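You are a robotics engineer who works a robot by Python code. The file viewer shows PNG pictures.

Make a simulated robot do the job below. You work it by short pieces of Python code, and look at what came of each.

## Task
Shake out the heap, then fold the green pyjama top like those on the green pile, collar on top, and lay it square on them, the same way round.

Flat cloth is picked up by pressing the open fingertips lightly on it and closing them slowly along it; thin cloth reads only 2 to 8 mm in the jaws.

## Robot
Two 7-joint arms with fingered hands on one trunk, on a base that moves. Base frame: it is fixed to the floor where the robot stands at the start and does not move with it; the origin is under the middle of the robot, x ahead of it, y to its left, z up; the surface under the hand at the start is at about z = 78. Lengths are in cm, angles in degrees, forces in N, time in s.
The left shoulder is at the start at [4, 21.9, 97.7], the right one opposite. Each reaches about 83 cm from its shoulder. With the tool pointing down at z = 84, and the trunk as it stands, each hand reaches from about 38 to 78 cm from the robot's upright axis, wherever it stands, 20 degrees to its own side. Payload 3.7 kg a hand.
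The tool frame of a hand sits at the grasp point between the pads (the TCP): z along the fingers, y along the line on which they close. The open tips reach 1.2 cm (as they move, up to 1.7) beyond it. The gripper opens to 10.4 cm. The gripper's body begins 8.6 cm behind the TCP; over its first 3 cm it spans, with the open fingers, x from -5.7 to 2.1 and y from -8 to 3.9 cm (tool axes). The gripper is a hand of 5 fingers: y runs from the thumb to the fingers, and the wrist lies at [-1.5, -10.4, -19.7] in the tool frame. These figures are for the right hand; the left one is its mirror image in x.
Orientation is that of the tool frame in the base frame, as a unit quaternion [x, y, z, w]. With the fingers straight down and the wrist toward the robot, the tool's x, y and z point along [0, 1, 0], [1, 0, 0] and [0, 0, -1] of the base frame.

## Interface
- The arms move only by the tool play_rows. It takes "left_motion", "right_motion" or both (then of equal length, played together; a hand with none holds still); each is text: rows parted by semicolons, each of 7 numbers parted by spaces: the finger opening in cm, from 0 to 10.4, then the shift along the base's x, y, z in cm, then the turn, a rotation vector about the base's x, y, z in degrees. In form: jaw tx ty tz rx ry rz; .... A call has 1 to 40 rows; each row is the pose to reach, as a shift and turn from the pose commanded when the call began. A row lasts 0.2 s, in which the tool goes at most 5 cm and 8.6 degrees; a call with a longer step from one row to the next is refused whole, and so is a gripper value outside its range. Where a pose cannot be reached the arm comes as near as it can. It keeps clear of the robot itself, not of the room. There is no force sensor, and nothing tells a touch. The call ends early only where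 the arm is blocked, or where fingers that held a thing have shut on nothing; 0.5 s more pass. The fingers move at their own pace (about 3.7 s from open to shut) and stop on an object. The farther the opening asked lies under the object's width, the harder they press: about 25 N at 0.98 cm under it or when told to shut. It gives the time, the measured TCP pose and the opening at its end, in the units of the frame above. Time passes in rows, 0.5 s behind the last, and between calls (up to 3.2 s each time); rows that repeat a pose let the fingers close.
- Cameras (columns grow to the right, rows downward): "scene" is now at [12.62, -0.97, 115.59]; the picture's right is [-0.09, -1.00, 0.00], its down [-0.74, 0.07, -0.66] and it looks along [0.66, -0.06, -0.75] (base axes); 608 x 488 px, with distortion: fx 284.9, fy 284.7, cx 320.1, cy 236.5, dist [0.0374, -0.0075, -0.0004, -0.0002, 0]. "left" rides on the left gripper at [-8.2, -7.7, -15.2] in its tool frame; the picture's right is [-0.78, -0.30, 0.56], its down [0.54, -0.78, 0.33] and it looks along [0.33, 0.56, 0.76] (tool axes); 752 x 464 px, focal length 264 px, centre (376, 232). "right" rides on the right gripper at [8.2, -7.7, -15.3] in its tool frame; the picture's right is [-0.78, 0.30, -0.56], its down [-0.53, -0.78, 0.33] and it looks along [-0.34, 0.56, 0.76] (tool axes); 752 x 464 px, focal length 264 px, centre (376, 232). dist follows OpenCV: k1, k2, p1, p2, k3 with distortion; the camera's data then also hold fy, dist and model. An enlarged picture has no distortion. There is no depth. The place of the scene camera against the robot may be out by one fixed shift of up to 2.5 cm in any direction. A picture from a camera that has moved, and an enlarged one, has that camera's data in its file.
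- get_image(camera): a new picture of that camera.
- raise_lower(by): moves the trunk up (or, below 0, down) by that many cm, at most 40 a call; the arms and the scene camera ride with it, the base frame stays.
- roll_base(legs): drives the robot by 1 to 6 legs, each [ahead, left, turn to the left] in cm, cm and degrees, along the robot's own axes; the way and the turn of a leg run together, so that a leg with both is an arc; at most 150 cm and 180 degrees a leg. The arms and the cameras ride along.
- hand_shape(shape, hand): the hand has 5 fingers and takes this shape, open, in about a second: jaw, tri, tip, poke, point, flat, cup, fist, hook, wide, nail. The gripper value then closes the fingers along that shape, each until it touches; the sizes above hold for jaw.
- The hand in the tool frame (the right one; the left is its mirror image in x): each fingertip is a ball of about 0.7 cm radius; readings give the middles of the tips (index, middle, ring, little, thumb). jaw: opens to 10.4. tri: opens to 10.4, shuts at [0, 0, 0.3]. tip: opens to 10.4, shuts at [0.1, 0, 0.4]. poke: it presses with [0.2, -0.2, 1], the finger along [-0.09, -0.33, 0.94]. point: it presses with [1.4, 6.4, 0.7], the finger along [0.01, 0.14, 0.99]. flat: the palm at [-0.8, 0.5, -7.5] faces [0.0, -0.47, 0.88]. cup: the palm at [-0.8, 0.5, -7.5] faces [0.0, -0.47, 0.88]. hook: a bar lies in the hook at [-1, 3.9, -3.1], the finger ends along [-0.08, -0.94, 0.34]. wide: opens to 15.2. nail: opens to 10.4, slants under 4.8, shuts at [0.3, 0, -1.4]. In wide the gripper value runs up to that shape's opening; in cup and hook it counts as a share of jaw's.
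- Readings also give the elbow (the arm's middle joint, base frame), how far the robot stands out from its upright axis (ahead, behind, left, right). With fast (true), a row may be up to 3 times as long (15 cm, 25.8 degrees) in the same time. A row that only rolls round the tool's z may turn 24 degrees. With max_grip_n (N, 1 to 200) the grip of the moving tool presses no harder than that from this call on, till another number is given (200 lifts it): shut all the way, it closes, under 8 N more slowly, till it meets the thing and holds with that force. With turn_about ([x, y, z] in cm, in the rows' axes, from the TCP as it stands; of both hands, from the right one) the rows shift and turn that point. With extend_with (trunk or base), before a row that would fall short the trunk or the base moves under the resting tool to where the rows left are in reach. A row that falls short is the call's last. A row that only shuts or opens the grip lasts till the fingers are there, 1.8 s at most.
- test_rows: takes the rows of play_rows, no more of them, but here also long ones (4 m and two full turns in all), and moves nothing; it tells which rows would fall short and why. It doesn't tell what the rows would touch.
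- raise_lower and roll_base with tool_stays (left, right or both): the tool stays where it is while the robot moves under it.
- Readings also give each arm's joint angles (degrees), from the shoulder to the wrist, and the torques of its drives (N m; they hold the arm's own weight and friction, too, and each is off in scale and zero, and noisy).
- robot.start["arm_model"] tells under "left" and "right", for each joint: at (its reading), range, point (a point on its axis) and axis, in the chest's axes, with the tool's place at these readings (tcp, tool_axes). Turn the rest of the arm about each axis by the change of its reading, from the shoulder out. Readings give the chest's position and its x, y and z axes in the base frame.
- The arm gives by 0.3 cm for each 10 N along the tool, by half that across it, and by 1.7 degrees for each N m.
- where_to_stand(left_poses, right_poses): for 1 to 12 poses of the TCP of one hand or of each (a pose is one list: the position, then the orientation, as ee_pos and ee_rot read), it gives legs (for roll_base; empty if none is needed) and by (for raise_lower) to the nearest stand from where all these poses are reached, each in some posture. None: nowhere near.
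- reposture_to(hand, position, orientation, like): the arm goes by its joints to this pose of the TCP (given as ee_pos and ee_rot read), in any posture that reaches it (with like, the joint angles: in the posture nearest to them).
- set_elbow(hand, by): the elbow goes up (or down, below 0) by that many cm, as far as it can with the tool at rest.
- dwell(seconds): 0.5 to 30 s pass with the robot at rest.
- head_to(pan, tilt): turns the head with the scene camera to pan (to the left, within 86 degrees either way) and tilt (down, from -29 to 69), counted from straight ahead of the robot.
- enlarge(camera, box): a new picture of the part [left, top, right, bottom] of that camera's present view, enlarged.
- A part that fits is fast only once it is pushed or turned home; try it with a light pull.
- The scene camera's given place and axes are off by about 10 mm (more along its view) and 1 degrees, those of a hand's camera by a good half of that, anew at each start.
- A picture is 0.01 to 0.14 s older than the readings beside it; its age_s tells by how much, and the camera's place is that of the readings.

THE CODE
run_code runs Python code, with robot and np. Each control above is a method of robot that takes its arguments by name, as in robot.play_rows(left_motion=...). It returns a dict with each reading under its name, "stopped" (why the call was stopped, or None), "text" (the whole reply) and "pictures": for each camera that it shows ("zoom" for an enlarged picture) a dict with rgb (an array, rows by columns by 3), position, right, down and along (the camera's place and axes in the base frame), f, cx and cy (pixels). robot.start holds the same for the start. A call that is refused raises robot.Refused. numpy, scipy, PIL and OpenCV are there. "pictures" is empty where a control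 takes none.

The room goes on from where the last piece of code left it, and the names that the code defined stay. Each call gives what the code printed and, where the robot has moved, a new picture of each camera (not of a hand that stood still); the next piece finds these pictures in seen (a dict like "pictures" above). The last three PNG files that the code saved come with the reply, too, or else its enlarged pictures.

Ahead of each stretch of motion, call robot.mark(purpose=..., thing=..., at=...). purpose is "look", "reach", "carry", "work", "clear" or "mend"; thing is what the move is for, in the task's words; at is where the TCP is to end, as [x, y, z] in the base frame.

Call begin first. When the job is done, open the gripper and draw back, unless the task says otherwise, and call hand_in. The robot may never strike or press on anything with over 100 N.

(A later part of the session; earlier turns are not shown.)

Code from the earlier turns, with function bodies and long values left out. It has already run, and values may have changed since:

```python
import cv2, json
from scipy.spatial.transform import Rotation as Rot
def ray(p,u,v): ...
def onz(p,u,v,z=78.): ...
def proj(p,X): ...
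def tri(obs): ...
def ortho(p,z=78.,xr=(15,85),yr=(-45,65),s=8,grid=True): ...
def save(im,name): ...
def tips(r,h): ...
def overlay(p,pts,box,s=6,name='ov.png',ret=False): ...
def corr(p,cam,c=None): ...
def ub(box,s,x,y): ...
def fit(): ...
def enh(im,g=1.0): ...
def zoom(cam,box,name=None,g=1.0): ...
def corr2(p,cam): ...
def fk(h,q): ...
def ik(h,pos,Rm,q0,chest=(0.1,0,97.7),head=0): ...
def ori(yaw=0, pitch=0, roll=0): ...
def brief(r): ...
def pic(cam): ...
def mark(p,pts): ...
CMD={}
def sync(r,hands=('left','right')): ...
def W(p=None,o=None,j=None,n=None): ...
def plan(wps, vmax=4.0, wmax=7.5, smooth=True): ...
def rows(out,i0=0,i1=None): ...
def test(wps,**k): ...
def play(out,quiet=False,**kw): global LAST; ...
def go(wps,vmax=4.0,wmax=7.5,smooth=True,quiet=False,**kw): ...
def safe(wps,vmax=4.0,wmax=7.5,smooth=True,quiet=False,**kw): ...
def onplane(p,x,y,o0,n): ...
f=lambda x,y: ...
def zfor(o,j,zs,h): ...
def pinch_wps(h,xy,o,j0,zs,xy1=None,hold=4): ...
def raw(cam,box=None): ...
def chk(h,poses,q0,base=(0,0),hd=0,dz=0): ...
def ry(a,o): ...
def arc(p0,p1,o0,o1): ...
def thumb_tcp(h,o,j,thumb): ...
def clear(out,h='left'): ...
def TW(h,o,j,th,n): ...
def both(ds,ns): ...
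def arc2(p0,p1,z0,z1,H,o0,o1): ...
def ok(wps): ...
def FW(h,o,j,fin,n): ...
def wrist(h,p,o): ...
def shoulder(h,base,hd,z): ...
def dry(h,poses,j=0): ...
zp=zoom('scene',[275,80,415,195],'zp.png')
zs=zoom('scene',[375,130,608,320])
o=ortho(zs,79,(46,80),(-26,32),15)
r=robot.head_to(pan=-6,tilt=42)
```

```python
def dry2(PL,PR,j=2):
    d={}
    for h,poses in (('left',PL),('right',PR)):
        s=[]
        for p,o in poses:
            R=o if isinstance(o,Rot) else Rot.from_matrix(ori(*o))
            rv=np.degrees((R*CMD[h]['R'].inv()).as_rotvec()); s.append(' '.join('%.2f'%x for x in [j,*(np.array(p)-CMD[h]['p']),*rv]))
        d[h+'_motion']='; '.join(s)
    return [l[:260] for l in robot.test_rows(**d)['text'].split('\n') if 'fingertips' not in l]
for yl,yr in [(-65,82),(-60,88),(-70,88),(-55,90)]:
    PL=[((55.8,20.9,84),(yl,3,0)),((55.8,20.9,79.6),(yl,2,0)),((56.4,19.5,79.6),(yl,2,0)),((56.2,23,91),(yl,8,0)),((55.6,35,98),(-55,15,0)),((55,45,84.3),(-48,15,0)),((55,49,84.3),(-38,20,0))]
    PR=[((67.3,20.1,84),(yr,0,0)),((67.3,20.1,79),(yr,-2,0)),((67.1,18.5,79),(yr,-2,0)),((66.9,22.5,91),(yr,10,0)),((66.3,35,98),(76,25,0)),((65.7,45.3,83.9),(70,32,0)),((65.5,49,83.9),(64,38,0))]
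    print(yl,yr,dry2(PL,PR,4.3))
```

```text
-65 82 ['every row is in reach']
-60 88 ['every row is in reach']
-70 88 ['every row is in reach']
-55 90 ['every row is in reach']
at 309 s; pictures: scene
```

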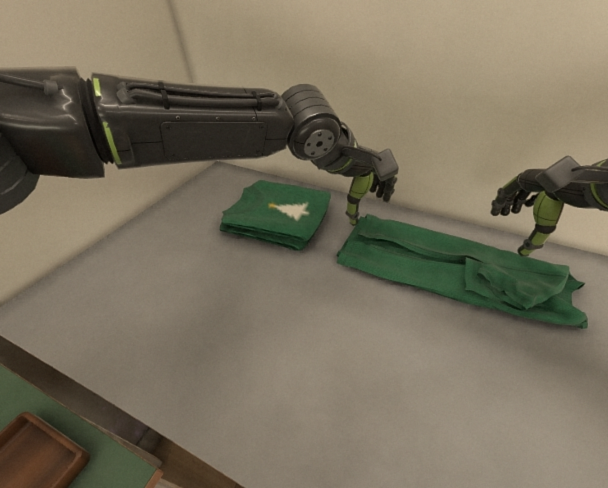

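```python
oL=(-66,2,0); oR=(85,-2,0)
robot.mark(purpose='reach',thing='green pyjama top (both hem corners)',at=[55.8,20.9,83.5])
r=safe({'left':[W((56.5,21,88),(-52,4,0),5,5),W((55.8,20.9,83.5),oL,4.4,4)],'right':[W((65,12,88),(65,2,0),5.2,5),W((67.2,20.1,83.2),oR,4.7,4)]},max_grip_n=8)
print(tips(r,'left').round(1)); print(tips(r,'right').round(1))
pl=pic('left'); pr=pic('right'); ps=pic('scene')
zs=zoom('scene',[290,175,430,295],'zs.png')
```

```text
t 312.2 stopped None
left [55.84, 21.07, 83.46] [0.978, 0.21, 0.006, 0.02] gap 4.33 q [88.2, 5.4, -88.2, 57.5, 116.9, -62.8, -50.8] tq [17.71, -0.34, 6.4, 0.89, 0.42, 0.64, 0.11]
right [67.14, 20.21, 83.18] [0.042, 0.999, -0.017, 0.0] gap 4.75 q [77.8, 31.8, -65.9, 63.5, 88.9, -69.5, -29.1] tq [17.61, 0.96, 5.37, 3.12, 0.35, 0.65, 0.08]
[5.02, 3.52, 103.67] [4.62, 3.41, 29.9]
err {'left': 0.18, 'right': 0.13}
[[56.5 18.2 83.2]
 [58.  18.8 83.1]
 [59.6 19.5 83.7]
 [61.1 20.  84.7]
 [54.6 23.8 83. ]]
[[66.8 23.3 82.6]
 [68.5 23.2 82.8]
 [70.1 23.2 83.1]
 [71.7 23.2 84.2]
 [66.9 17.1 83. ]]
at 312 s; pictures: scene, right, left, zs.png
```

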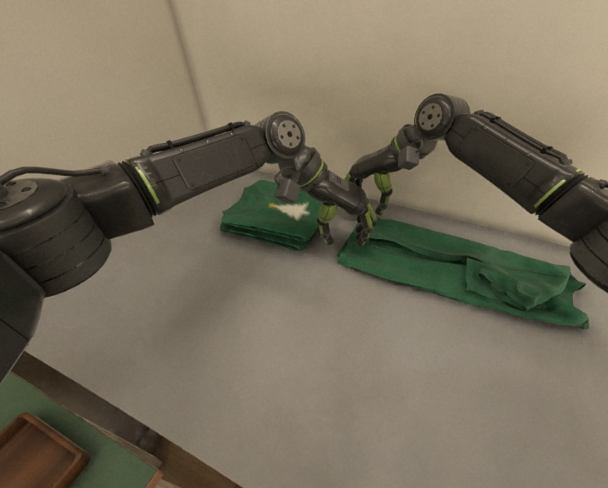

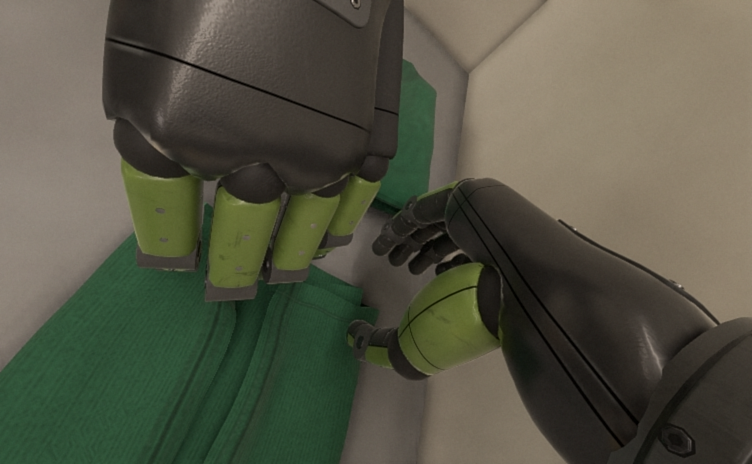

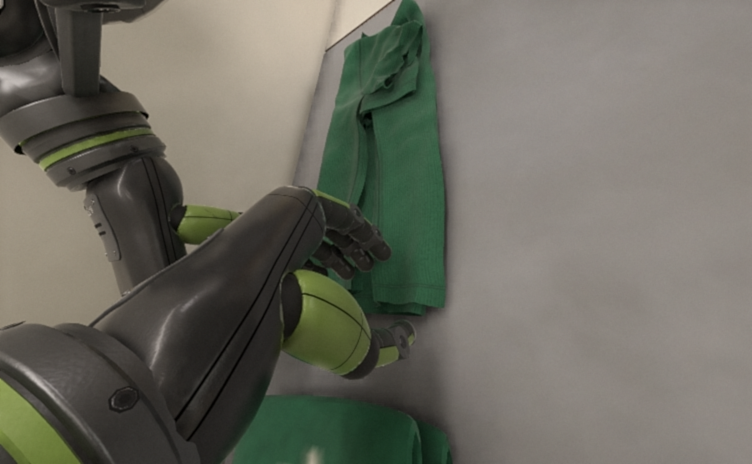

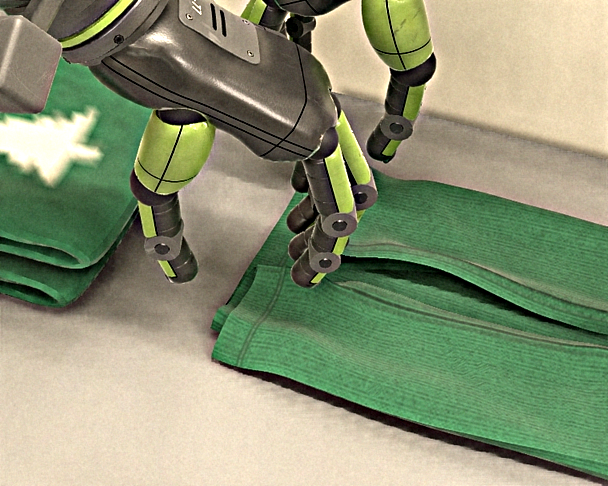

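```python
zl=zoom('left',[350,260,470,340],'zl.png'); zr=zoom('right',[270,250,400,360],'zr.png')
for uv in [(445,307),(421,315),(375,313),(375,301),(444,240)]: print('L',uv,onz(pl,*uv,78.6).round(1),onz(pl,*uv,79.3).round(1))
for uv in [(378,309),(363,288),(310,264),(298,281),(355,390)]: print('R',uv,onz(pr,*uv,78.2).round(1),onz(pr,*uv,79).round(1))
```

```text
L (445, 307) [53.5 21.7 78.6] [53.3 21.8 79.3]
L (421, 315) [55.6 22.3 78.6] [55.2 22.4 79.3]
L (375, 313) [60.1 22.1 78.6] [59.6 22.2 79.3]
L (375, 301) [60.2 21.  78.6] [59.7 21.2 79.3]
L (444, 240) [53.5 16.2 78.6] [53.2 16.5 79.3]
R (378, 309) [70.8 20.  78.2] [70.4 19.7 79. ]
R (363, 288) [68.8 21.1 78.2] [68.4 20.8 79. ]
R (310, 264) [63.6 21.  78.2] [63.4 20.7 79. ]
R (298, 281) [63.3 19.4 78.2] [63.1 19.2 79. ]
R (355, 390) [70.6 13.6 78.2] [70.1 13.6 79. ]
at 312 s; pictures: zl.png, zr.png
```

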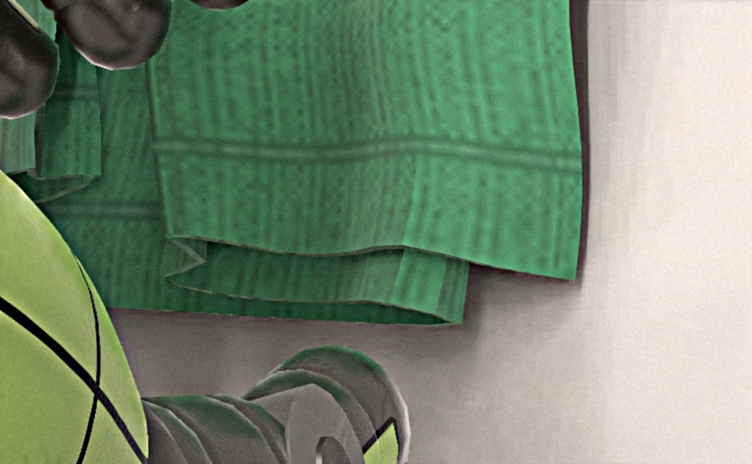

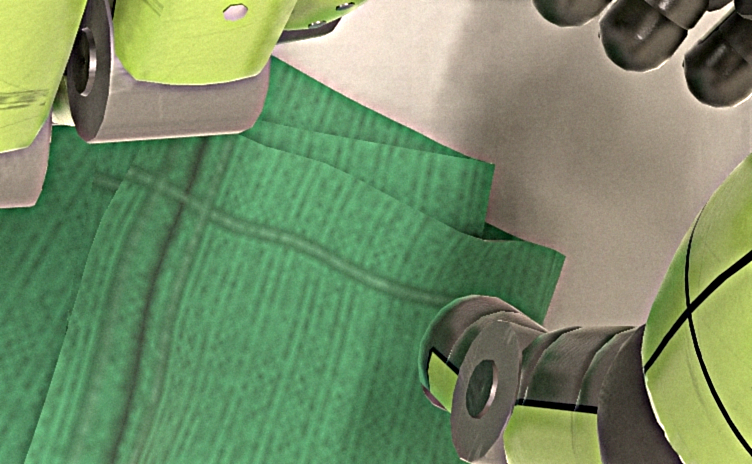

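```python
oL=(-70,4,0); oR=(86,-2,0)
wl=pinch_wps('left',(56.4,21.0),oL,4.4,78.25,(56.9,19.6)); wr=pinch_wps('right',(67.5,19.4),oR,4.8,77.75,(67.4,17.9))
r=safe({'left':wl[:1],'right':wr[:1]},max_grip_n=8)
print(CMD['left']['p'],CMD['right']['p'])
print(tips(r,'left').round(2)); print(tips(r,'right').round(2))
zl=zoom('left',[320,200,480,380],'zl.png'); zr=zoom('right',[270,200,440,380],'zr.png')
```

```text
t 313.3 stopped None
left [56.36, 21.1, 79.83] [0.984, 0.175, 0.007, 0.033] gap 4.37 q [83.1, 2.4, -86.1, 49.8, 117.3, -64.9, -61.0] tq [14.2, -1.08, 3.06, 0.85, 0.06, 0.0, -0.04]
right [67.42, 19.57, 79.14] [0.037, 0.999, -0.016, 0.001] gap 4.71 q [73.4, 31.9, -65.5, 62.1, 88.4, -66.3, -32.9] tq [15.59, 1.27, 4.28, 2.32, 0.21, 0.22, -0.04]
[4.89, 3.46, 103.67] [4.62, 3.41, 29.9]
err {'left': 0.44, 'right': 0.27}
[56.4  21.   79.41] [67.5  19.4  78.94]
[[56.77 18.23 79.65]
 [58.35 18.72 79.59]
 [59.96 19.3  80.1 ]
 [61.51 19.74 81.17]
 [55.34 23.87 79.3 ]]
[[67.04 22.64 78.6 ]
 [68.76 22.6  78.72]
 [70.36 22.58 79.05]
 [71.95 22.63 80.22]
 [67.23 16.44 78.92]]
at 313 s; pictures: scene, right, left, zl.png, zr.png
```

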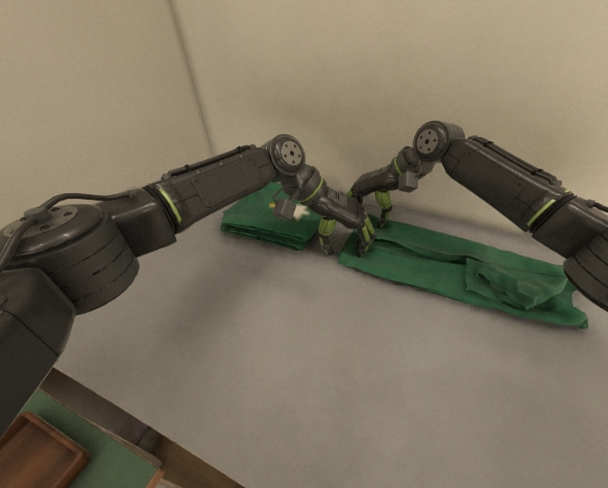

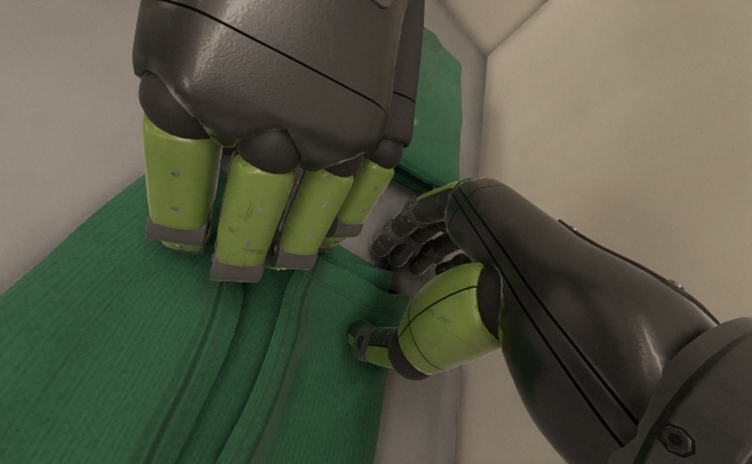

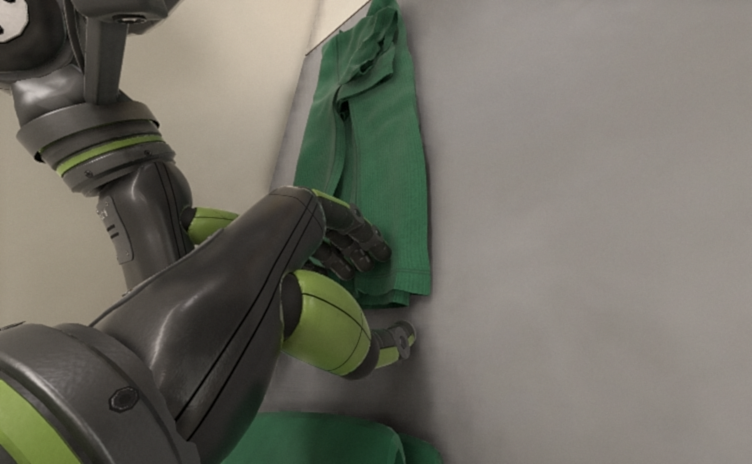

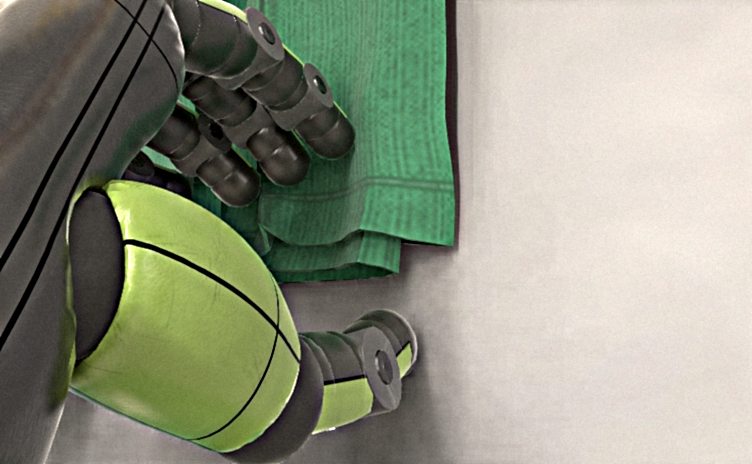

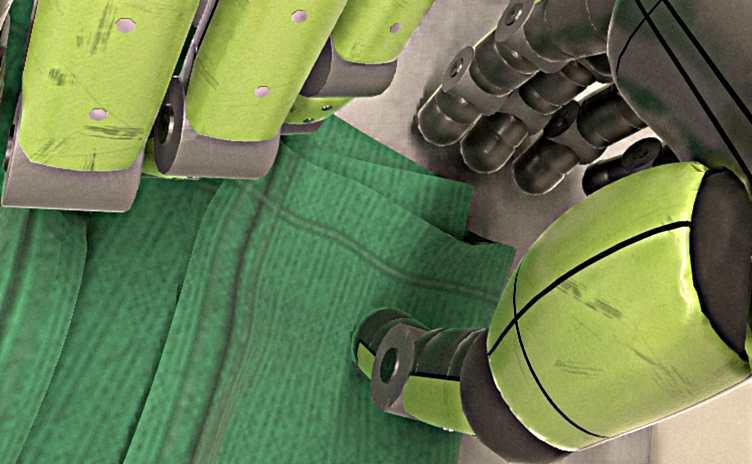

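```python
wl=pinch_wps('left',(56.4,21.0),oL,4.4,78.38,(56.9,19.6))[1:]; wr=pinch_wps('right',(67.5,19.4),oR,4.8,77.75,(67.4,17.9))[1:]
wl.append(W((56.8,20.2,84),(-69,6,0),None,4)); wr.append(W((67.4,18.6,83.5),(85,2,0),None,4))
r=safe({'left':wl,'right':wr},max_grip_n=8)
zl=zoom('left',[300,180,520,400],'zl.png'); zr=zoom('right',[240,180,460,400],'zr.png'); zs=zoom('scene',[290,175,430,295],'zs.png')
```

```text
t 317.3 stopped None
left [56.84, 20.39, 83.93] [0.982, 0.181, 0.009, 0.05] gap 1.18 q [86.7, 2.8, -85.4, 51.2, 120.0, -65.4, -58.3] tq [18.88, -0.23, 6.39, 1.35, 0.62, 0.45, 0.07]
right [67.4, 18.71, 83.48] [0.042, 0.999, 0.019, 0.004] gap 0.87 q [74.6, 36.0, -62.2, 68.0, 89.8, -67.3, -30.5] tq [16.36, 1.43, 5.56, 3.01, 0.48, 0.74, -0.02]
[5.04, 3.51, 103.72] [4.62, 3.41, 29.9]
err {'left': 0.21, 'right': 0.11}
at 317 s; pictures: scene, right, left, zl.png, zr.png, zs.png
```

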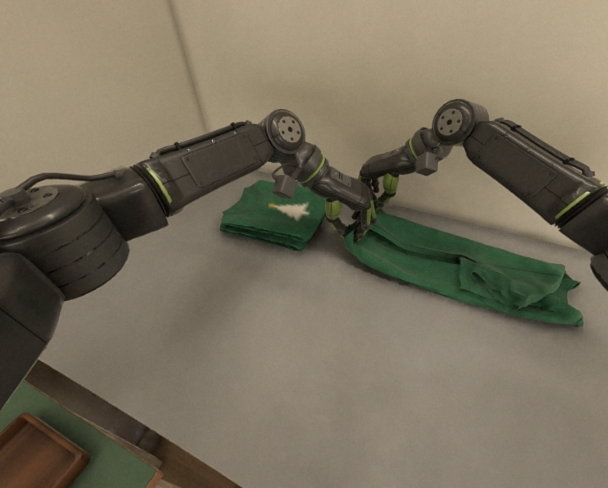

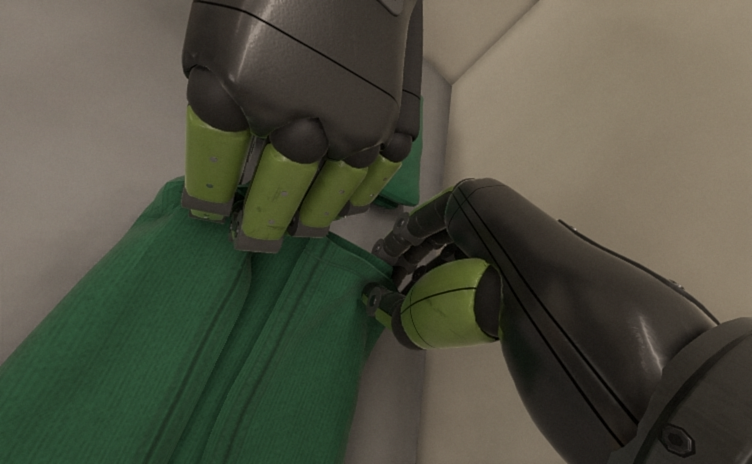

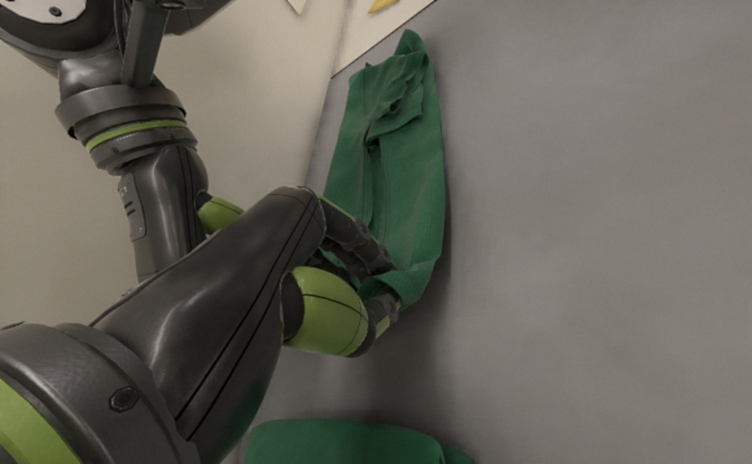

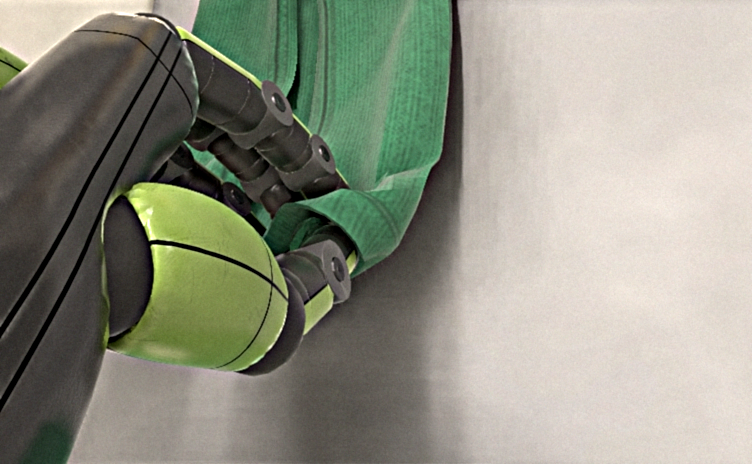

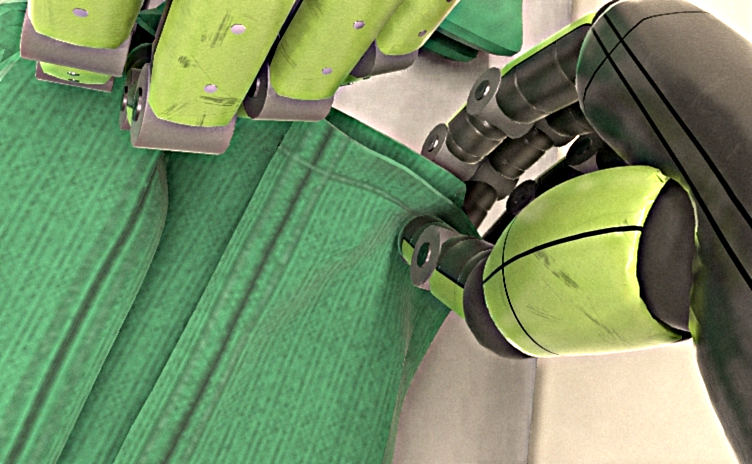

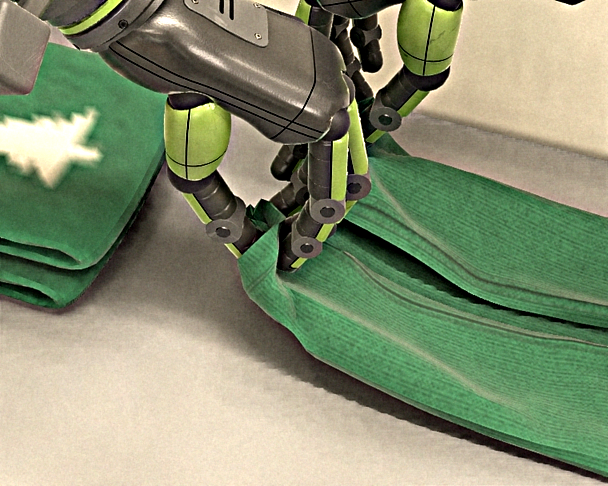

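```python
wl=[W((56.7,23.3,91),(-67,9,0),None,4),W((56.4,29,96.3),(-63,12,0),None,4),W((56.1,35.3,98),(-58,14,0),None,5)]
wr=[W((67.3,21.9,90.5),(83,9,0),None,4),W((67.0,28,95.8),(80,17,0),None,4),W((66.7,34.6,97.5),(77,24,0),None,5)]
robot.mark(purpose='carry',thing='green pyjama top (hem half onto the green pile)',at=[55.75,45.2,84.7])
r=safe({'left':wl,'right':wr},max_grip_n=8)
zs=zoom('scene',[200,90,520,330],'zs.png')
```

```text
t 321.3 stopped None
left [56.07, 35.36, 97.96] [0.954, 0.272, 0.033, 0.119] gap 0.84 q [96.0, 15.4, -76.1, 42.8, 126.5, -77.9, -59.7] tq [18.72, 0.51, 5.37, 1.09, 0.75, 0.64, 0.09]
right [66.62, 34.82, 97.48] [0.111, 0.971, 0.208, 0.028] gap 0.53 q [83.8, 20.6, -59.7, 60.5, 83.8, -51.1, -15.3] tq [18.12, 0.73, 5.41, 3.33, 0.26, 1.0, 0.06]
[5.01, 3.61, 103.78] [4.62, 3.41, 29.9]
err {'left': 0.08, 'right': 0.23}
at 321 s; pictures: scene, right, left, zs.png
```

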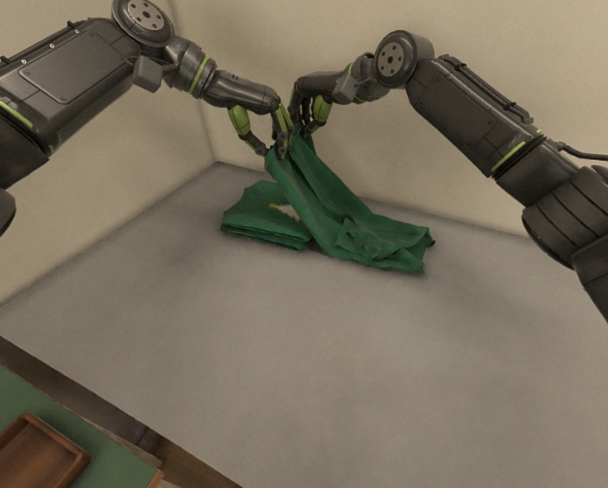

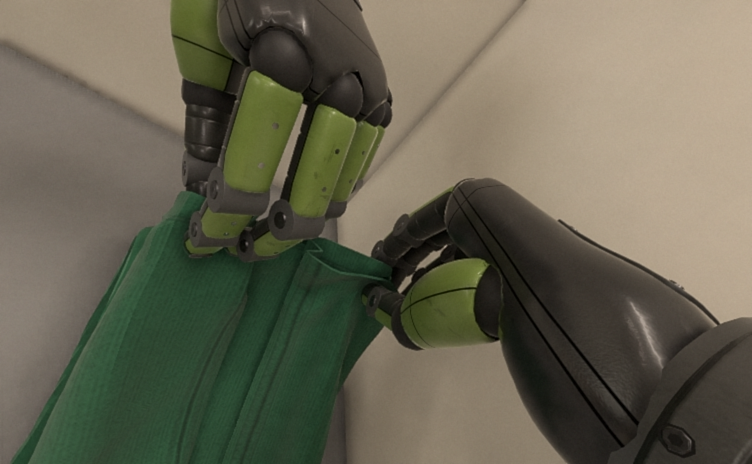

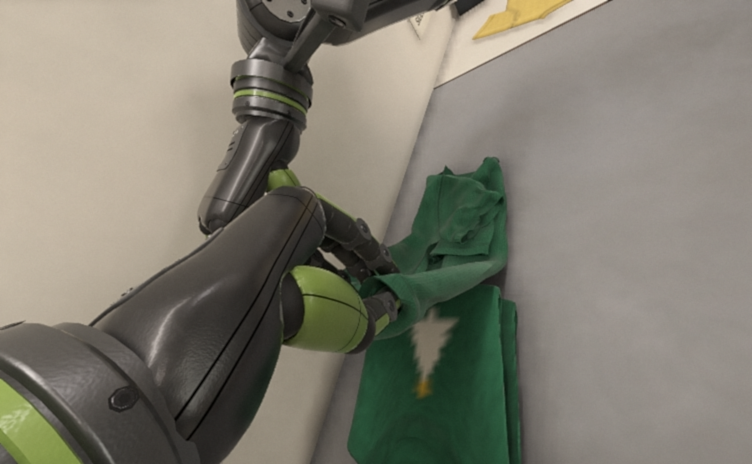

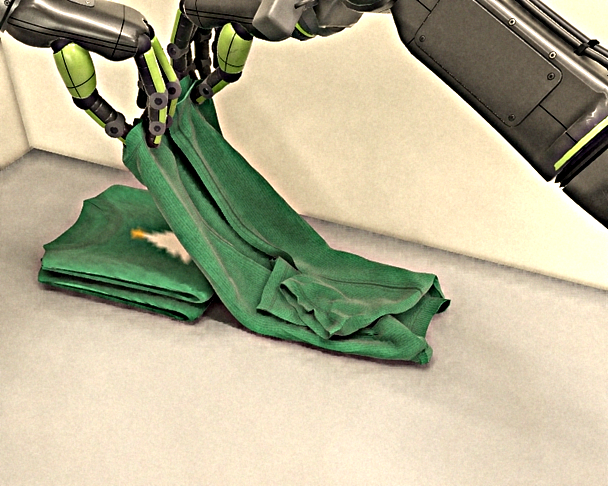

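```python
print(onz(zs,430,360,78.8),onz(zs,450,301,79.3),onz(zs,256,333,78.5))
wl=[W((55.95,40.5,95),(-56,14,0),None,3),W((55.8,43.9,89.8),(-53,15,0),None,4),W((55.75,45.2,84.8),(-52,15,0),None,4)]
wr=[W((66.5,39.9,94.4),(75,27,0),None,3),W((66.3,43.4,89.2),(73,30,0),None,4),W((66.25,44.7,84.2),(72,30,0),None,4)]
r=safe({'left':wl,'right':wr},max_grip_n=8)
zs=zoom('scene',[190,110,450,310],'zs.png')
print(tips(r,'left').round(2)); print(tips(r,'right').round(2))
```

```text
[58.37  5.56 78.8 ] [67.48  4.89 79.3 ] [55.04 23.06 78.5 ]
t 324.7 stopped None
left [55.82, 45.31, 84.74] [0.938, 0.322, 0.045, 0.123] gap 0.84 q [84.6, 16.8, -76.4, 27.2, 127.3, -76.2, -78.4] tq [19.65, -0.08, 4.3, 1.94, 0.8, 0.3, 0.09]
right [66.22, 44.81, 84.18] [0.15, 0.954, 0.257, 0.045] gap 0.53 q [72.3, 3.4, -59.4, 40.5, 77.8, -29.0, -24.0] tq [18.66, -0.7, 3.67, 4.78, 0.28, 1.01, 0.02]
[4.98, 3.68, 103.79] [4.62, 3.41, 29.9]
err {'left': 0.14, 'right': 0.12}
[[55.94 44.12 84.74]
 [57.36 45.22 84.76]
 [58.34 46.46 84.98]
 [59.42 47.5  86.09]
 [55.44 45.72 84.46]]
[[65.95 45.92 84.27]
 [67.54 45.35 84.37]
 [68.87 44.38 84.42]
 [70.38 43.48 85.7 ]
 [66.01 44.47 83.81]]
at 325 s; pictures: scene, right, left, zs.png
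```

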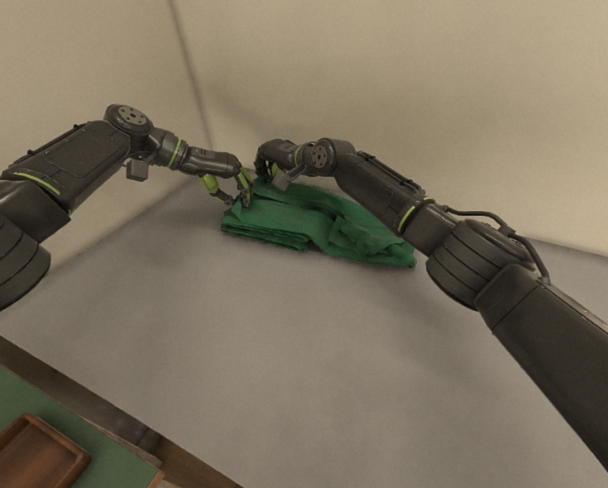

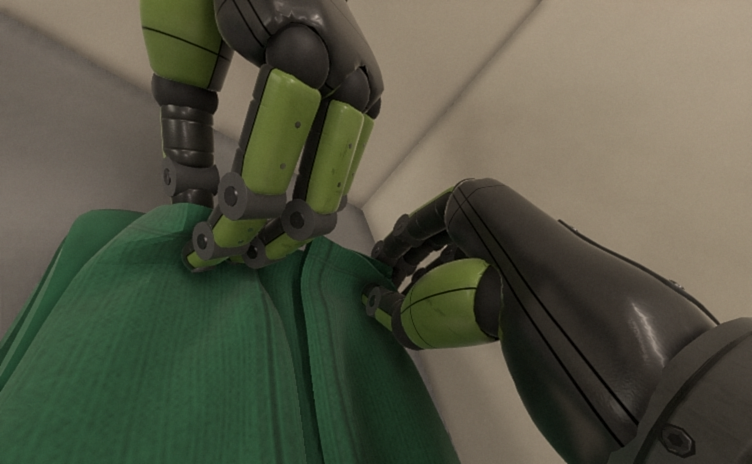

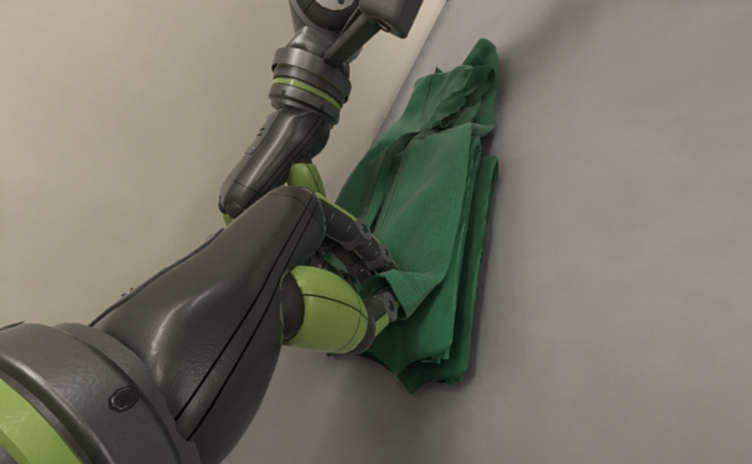

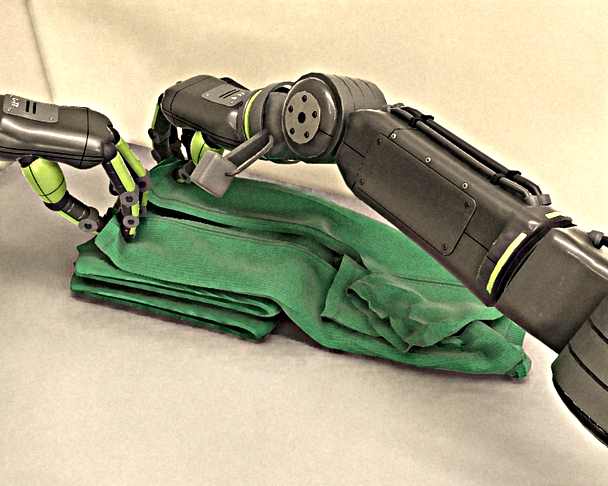

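```python
zl=zoom('left',[340,100,530,410],'zl.png')
zs=zoom('scene',[210,165,330,265],'zs.png')
o=ortho(zs,82.6,(46,74),(22,56),22); save(enh(o,0.6),'o.png')
```

```text
at 325 s; pictures: zl.png, zs.png, o.png
```

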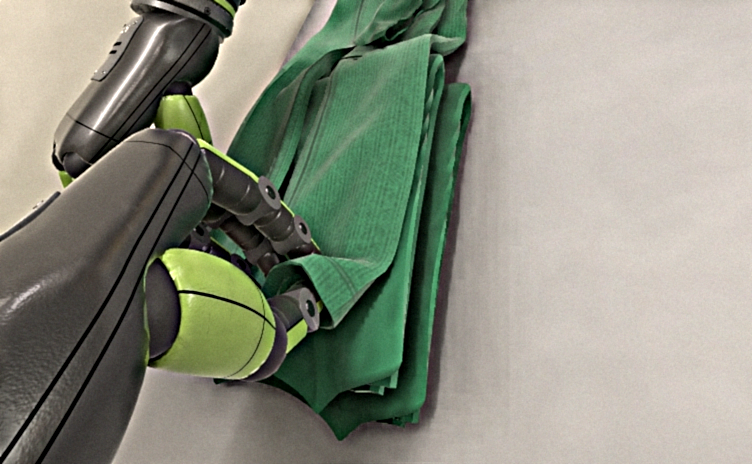

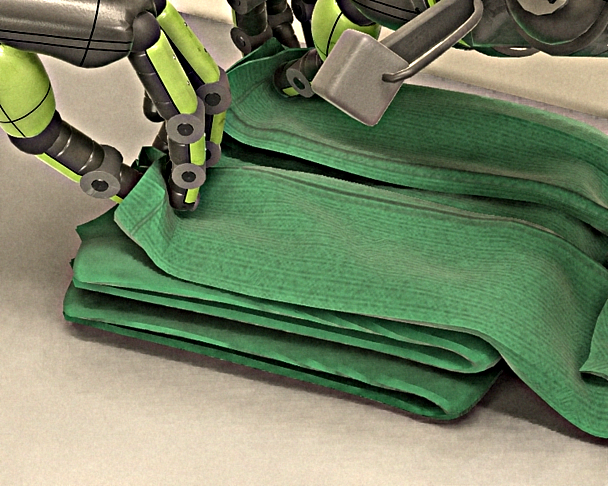

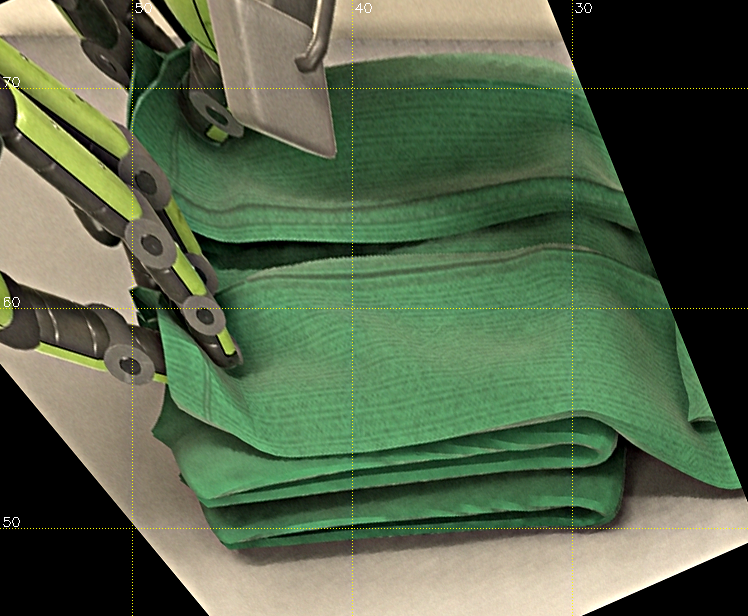

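```python
wl=[W((55.7,46.2,84.8),(-50,14,0),1.8,2),W((55.4,47.6,84.8),(-46,12,0),3.2,3),W((55.0,49.6,85.0),(-38,12,0),3.4,3),W((54.8,49,89),(-38,14,0),3.8,2),W((55,32,93),(-52,12,0),4.3,5),W((56.5,11,87),(-62,8,0),4.4,6)]
wr=[W((66.3,45.4,84.3),(71,32,0),1.8,2),W((66.3,47.2,84.7),(68,34,0),3.2,3),W((66.2,49.6,85.0),(63,39,0),3.4,3),W((66.2,48.5,89),(64,36,0),3.8,2),W((67,30,93),(74,20,0),4.3,5),W((68,9,87),(84,4,0),4.4,6)]
robot.mark(purpose='clear',thing='green pyjama top (hem)',at=[56.5,11,87])
r=safe({'left':wl,'right':wr},max_grip_n=8)
zs=zoom('scene',[200,140,460,320],'zs.png')
```

```text
t 330.3 stopped None
left [56.46, 10.99, 87.0] [0.968, 0.242, 0.017, 0.069] gap 4.37 q [91.4, -0.6, -89.1, 63.4, 115.4, -52.2, -35.9] tq [17.46, 0.4, 7.29, 0.39, 0.44, 0.77, 0.06]
right [67.96, 9.05, 86.99] [0.051, 0.998, 0.035, 0.002] gap 4.18 q [79.7, 52.8, -68.6, 77.5, 103.0, -66.5, -34.3] tq [14.29, 1.62, 6.16, 1.63, 0.43, 0.73, 0.03]
[5.03, 3.43, 103.6] [4.62, 3.41, 29.8]
err {'left': 0.04, 'right': 0.06}
at 330 s; pictures: scene, right, left, zs.png
```

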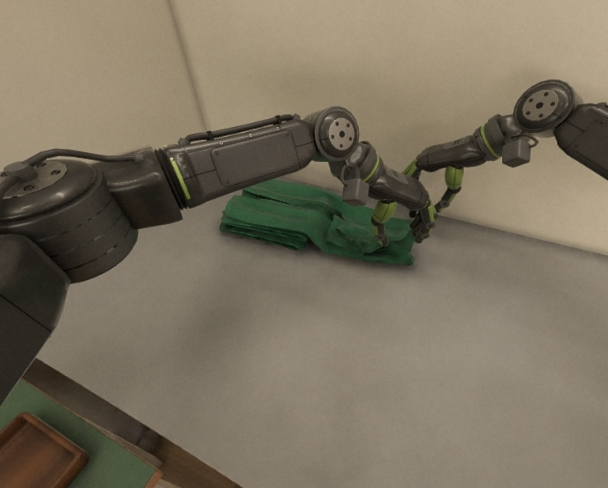

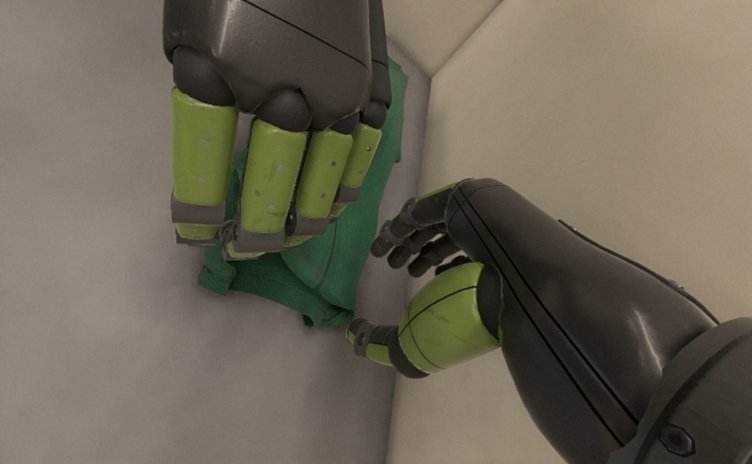

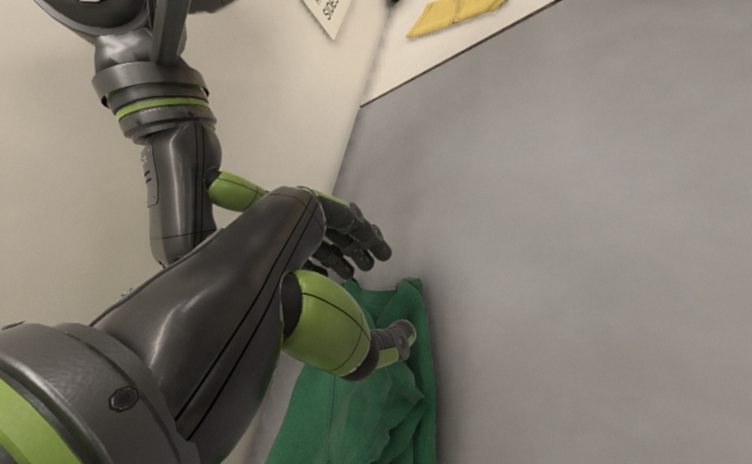

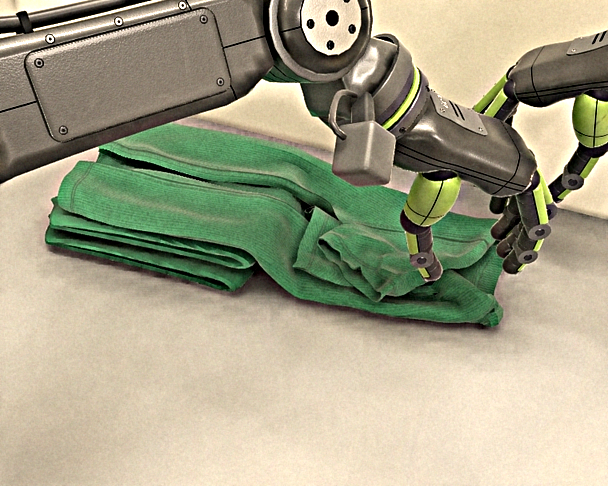

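```python
pl=pic('left'); pr=pic('right'); ps=pic('scene')
zl=zoom('left',[320,255,460,420],'zl.png'); zr=zoom('right',[185,215,375,345],'zr.png')
o=ortho(zs,83.3,(46,74),(22,56),22); save(enh(o,0.6),'o.png')
```

```text
at 330 s; pictures: zl.png, zr.png, o.png
```

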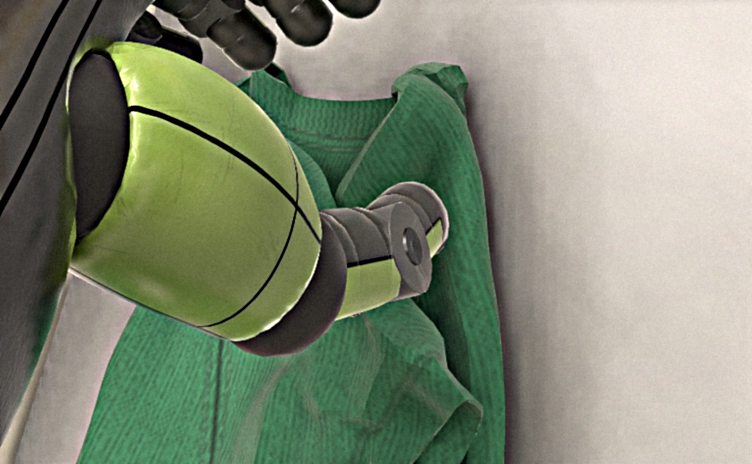

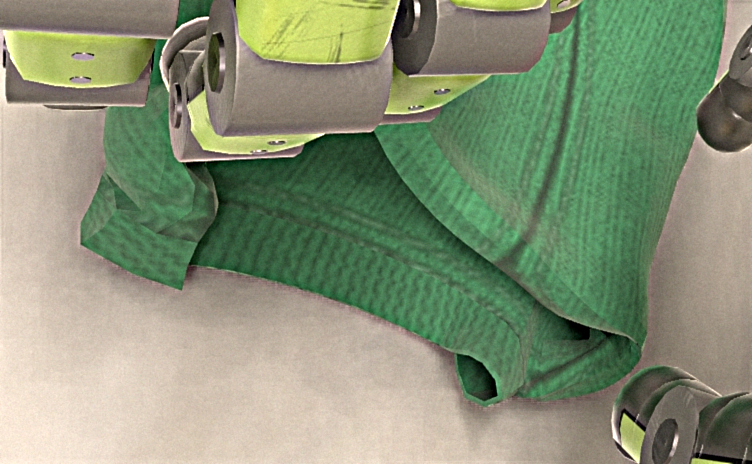

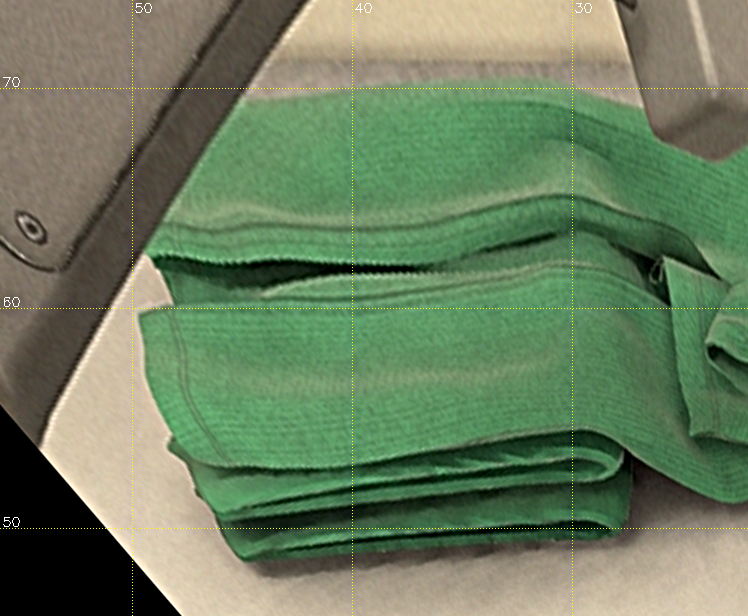

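```python
print('near neck tip',tri([(zl,394,82),(zr,182,290)]))
print('near corner',tri([(zl,460,65),(zr,81,245)]))
print('far neck',tri([(zl,272,64),(zr,487,405)]))
for nm,uv in dict(cornerN=(460,65),creaseN1=(468,115),creaseN2=(490,220),creaseN3=(503,380),flapN_top=(415,76),flapN_in=(338,195),neckmid=(350,100)).items(): print('L',nm,[onz(zl,*uv,z).round(1) for z in (78.7,79.7)])
for nm,uv in dict(cornerF=(640,355),creaseF1=(650,270),creaseF2=(720,20),shF=(580,398),neckF=(487,405),flapF1=(590,330),junctionF=(505,268),flapF2=(380,135),cornerN=(81,245),neckN=(182,290),creaseN=(105,130)).items(): print('R',nm,[onz(zr,*uv,z).round(1) for z in (78.2,79.2,80.2)])
for uv in [(500,318),(480,323),(400,312),(300,298)]: print('S',uv,onz(zs,*uv,78.8).round(1))
```

```text
near neck tip (array([60.85,  7.49, 78.73]), [0.91, 0.91])
near corner (array([58.47,  7.24, 78.77]), [0.42, 0.42])
far neck (array([67.86,  6.97, 78.64]), [0.43, 0.43])
L cornerN [array([58.8,  7.5, 78.7]), array([58.2,  7.8, 79.7])]
L creaseN1 [array([58.3,  9.3, 78.7]), array([57.7,  9.6, 79.7])]
L creaseN2 [array([57.1, 12.6, 78.7]), array([56.6, 12.8, 79.7])]
L creaseN3 [array([56.2, 16.9, 78.7]), array([55.7, 16.8, 79.7])]
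L flapN_top [array([60.7,  7.9, 78.7]), array([60. ,  8.2, 79.7])]
L flapN_in [array([63.3, 12.4, 78.7]), array([62.5, 12.5, 79.7])]
L neckmid [array([63.5,  8.8, 78.7]), array([62.7,  9.1, 79.7])]
R cornerF [array([71.5,  9.3, 78.2]), array([71. ,  9. , 79.2]), array([70.5,  8.6, 80.2])]
R creaseF1 [array([71.2, 11.7, 78.2]), array([70.7, 11.3, 79.2]), array([70.2, 10.8, 80.2])]
R creaseF2 [array([71.7, 21.4, 78.2]), array([71.1, 20.5, 79.2]), array([70.6, 19.6, 80.2])]
R shF [array([70.1,  7.7, 78.2]), array([69.6,  7.4, 79.2]), array([69.1,  7.1, 80.2])]
R neckF [array([67.7,  6.7, 78.2]), array([67.3,  6.5, 79.2]), array([66.9,  6.3, 80.2])]
R flapF1 [array([69.9,  9.4, 78.2]), array([69.4,  9.1, 79.2]), array([68.9,  8.7, 80.2])]
R junctionF [array([67. , 10.1, 78.2]), array([66.7,  9.7, 79.2]), array([66.3,  9.3, 80.2])]
R flapF2 [array([62.7, 12.1, 78.2]), array([62.6, 11.6, 79.2]), array([62.4, 11.1, 80.2])]
R cornerN [array([58.2,  7.1, 78.2]), array([58.2,  6.8, 79.2]), array([58.2,  6.6, 80.2])]
R neckN [array([60.3,  6.9, 78.2]), array([60.2,  6.6, 79.2]), array([60.2,  6.4, 80.2])]
R creaseN [array([57.4,  9.5, 78.2]), array([57.5,  9.1, 79.2]), array([57.5,  8.8, 80.2])]
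S (500, 318) [59.8  7.9 78.8]
S (480, 323) [58.5  9.3 78.8]
S (400, 312) [57.1 15.8 78.8]
S (300, 298) [55.2 24.3 78.8]
at 330 s; pictures: none, as the robot has not moved
```

```python
def tcp_for(R,j,pt,which,h):
    s=1 if h=='right' else -1; g=j/2+0.75
    off={'thumb':[0,-g,0.22],'index':[0.6*s,g,0.35]}[which]
    return np.array(pt,float)-R.apply(off)
RL=ry(-28,(-88,10,0)); RR0=ry(-7,(83,2,0)); RR1=ry(-7,(83,28,0))
pR=(69.4,10.6,79.1)
for dx in (0,1,2,3,4,6):
    pL=tcp_for(RL,4.4,(61.2+dx,11.4,79.6),'thumb','left')
    print(dx,pL.round(1),dry2([((53,14,87),RL),((53,14,87),RL),((53,14,87),RL),(pL+[0,0,3],RL),(pL,RL)],[((69.3,9.1,83),RR0),((69.3,9.1,79),RR0),(pR,RR1),(pR,RR1),(pR,RR1)],2.5))
```

```text
0 [60.9  8.5 80.3] ['every row is in reach']
1 [61.9  8.5 80.3] ['every row is in reach']
2 [62.9  8.5 80.3] ['every row is in reach']
3 [63.9  8.5 80.3] ['every row is in reach']
4 [64.9  8.5 80.3] ['every row is in reach']
6 [66.9  8.5 80.3] ['left hand would fall short: row 4, 5 (row 4: joint 2 at its end (1 is at the shoulder); short by 1.4 cm and 0.0 degrees; no clear posture reaches the last pose from here; it does with the base 10.0 cm ahead and 0.0 to the left; it does with the tool turned by ']
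at 330 s; pictures: scene
```

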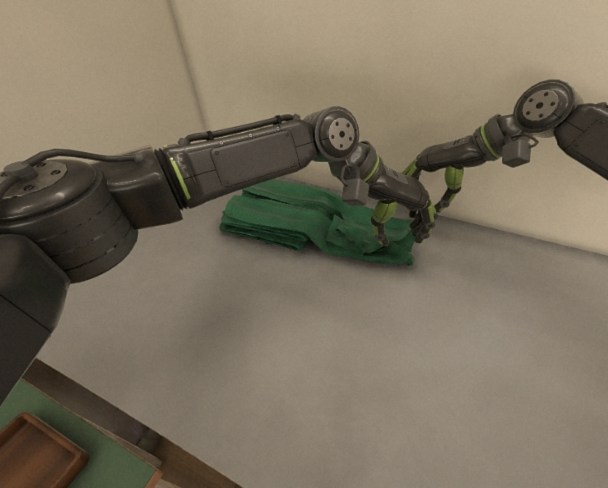

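```python
def spheres(h,p,R,j):
    g=j/2+0.75; S=[]
    def seg(a,b,r0,r1,n=3):
        for t in np.linspace(0,1,n): S.append([*(np.array(a)*(1-t)+np.array(b)*t),r0*(1-t)+r1*t])
    for x,tz in ((0.6,0.35),(-1.1,0.4),(-2.8,0),(-4.3,-1.4)):
        tip=(x,g,tz); pip=(x,2.9+0.55*g,-3.6+tz*0.6); dip=(x,1.3+0.9*g,-1.4+tz*0.9); mcp=(x,2.7,-8.6)
        seg(tip,dip,.7,.8); seg(dip,pip,.8,.95); seg(pip,mcp,.95,1.15,4)
    for x in (0.6,-1.8,-4.2): seg((x,2.0,-9.2),(x*0.6-0.7,-4.5,-14),1.7,2.0,5)
    seg((0,-g,.22),(0,-g-1.7,-1.9),.7,.9); seg((0,-g-1.7,-1.9),(0,-4.6-0.15*g,-5.2),.9,1.1); seg((0,-4.6-0.15*g,-5.8),(0,-4.8,-8.5),1.8,2.2)
    seg((-1.5,-6.3,-15.8),(-1.5,-8,-17.4),3.4,3.6,2); S.append([-1.5,-10.4,-19.7,5.2])
    S.append([8.5,-8.2,-16.0,2.2]); seg((2,-9,-17),(7.5,-8.6,-16.6),1,1)
    S=np.array(S)
    if h=='left': S[:,0]*=-1
    R=R if isinstance(R,Rot) else Rot.from_matrix(ori(*R))
    return np.array(p,float)+R.apply(S[:,:3]),S[:,3]
def clear(L,Rr):
    A,ra=spheres('left',*L); B,rb=spheres('right',*Rr)
    D=np.linalg.norm(A[:,None]-B[None],axis=2)-ra[:,None]-rb[None]
    i,k=np.unravel_index(D.argmin(),D.shape)
    return round(float(D.min()),1),A[i].round(0).tolist(),B[k].round(0).tolist(),'wall x',round(float((B[:,0]+rb).max()),1)
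def overlay(p,hands):
    im=enh(p['rgb'],0.3).copy()
    for h in hands:
        C,r_=spheres(h,CMD[h]['p'],CMD[h]['R'],CMD[h]['j'])
        for c,rr in zip(C,r_):
            d=(c-np.array(p['position']))@np.array(p['along'])
            if d<2: continue
            u,v=proj(p,c); cv2.circle(im,(int(u),int(v)),int(p['f']*rr/d),(255,0,0) if h=='left' else (0,0,255),1)
    return im
zh=zoom('scene',[300,60,590,280]); save(overlay(zh,['left','right']),'ov.png'); save(overlay(pr,['left']),'ov2.png'); save(overlay(pl,['right']),'ov3.png')
print(clear((CMD['left']['p'],CMD['left']['R'],4.4),(CMD['right']['p'],CMD['right']['R'],4.4)))
```

```text
(3.7, [61.0, 11.0, 95.0], [68.0, 10.0, 96.0], 'wall x', 74.0)
at 330 s; pictures: ov.png, ov2.png, ov3.png
```

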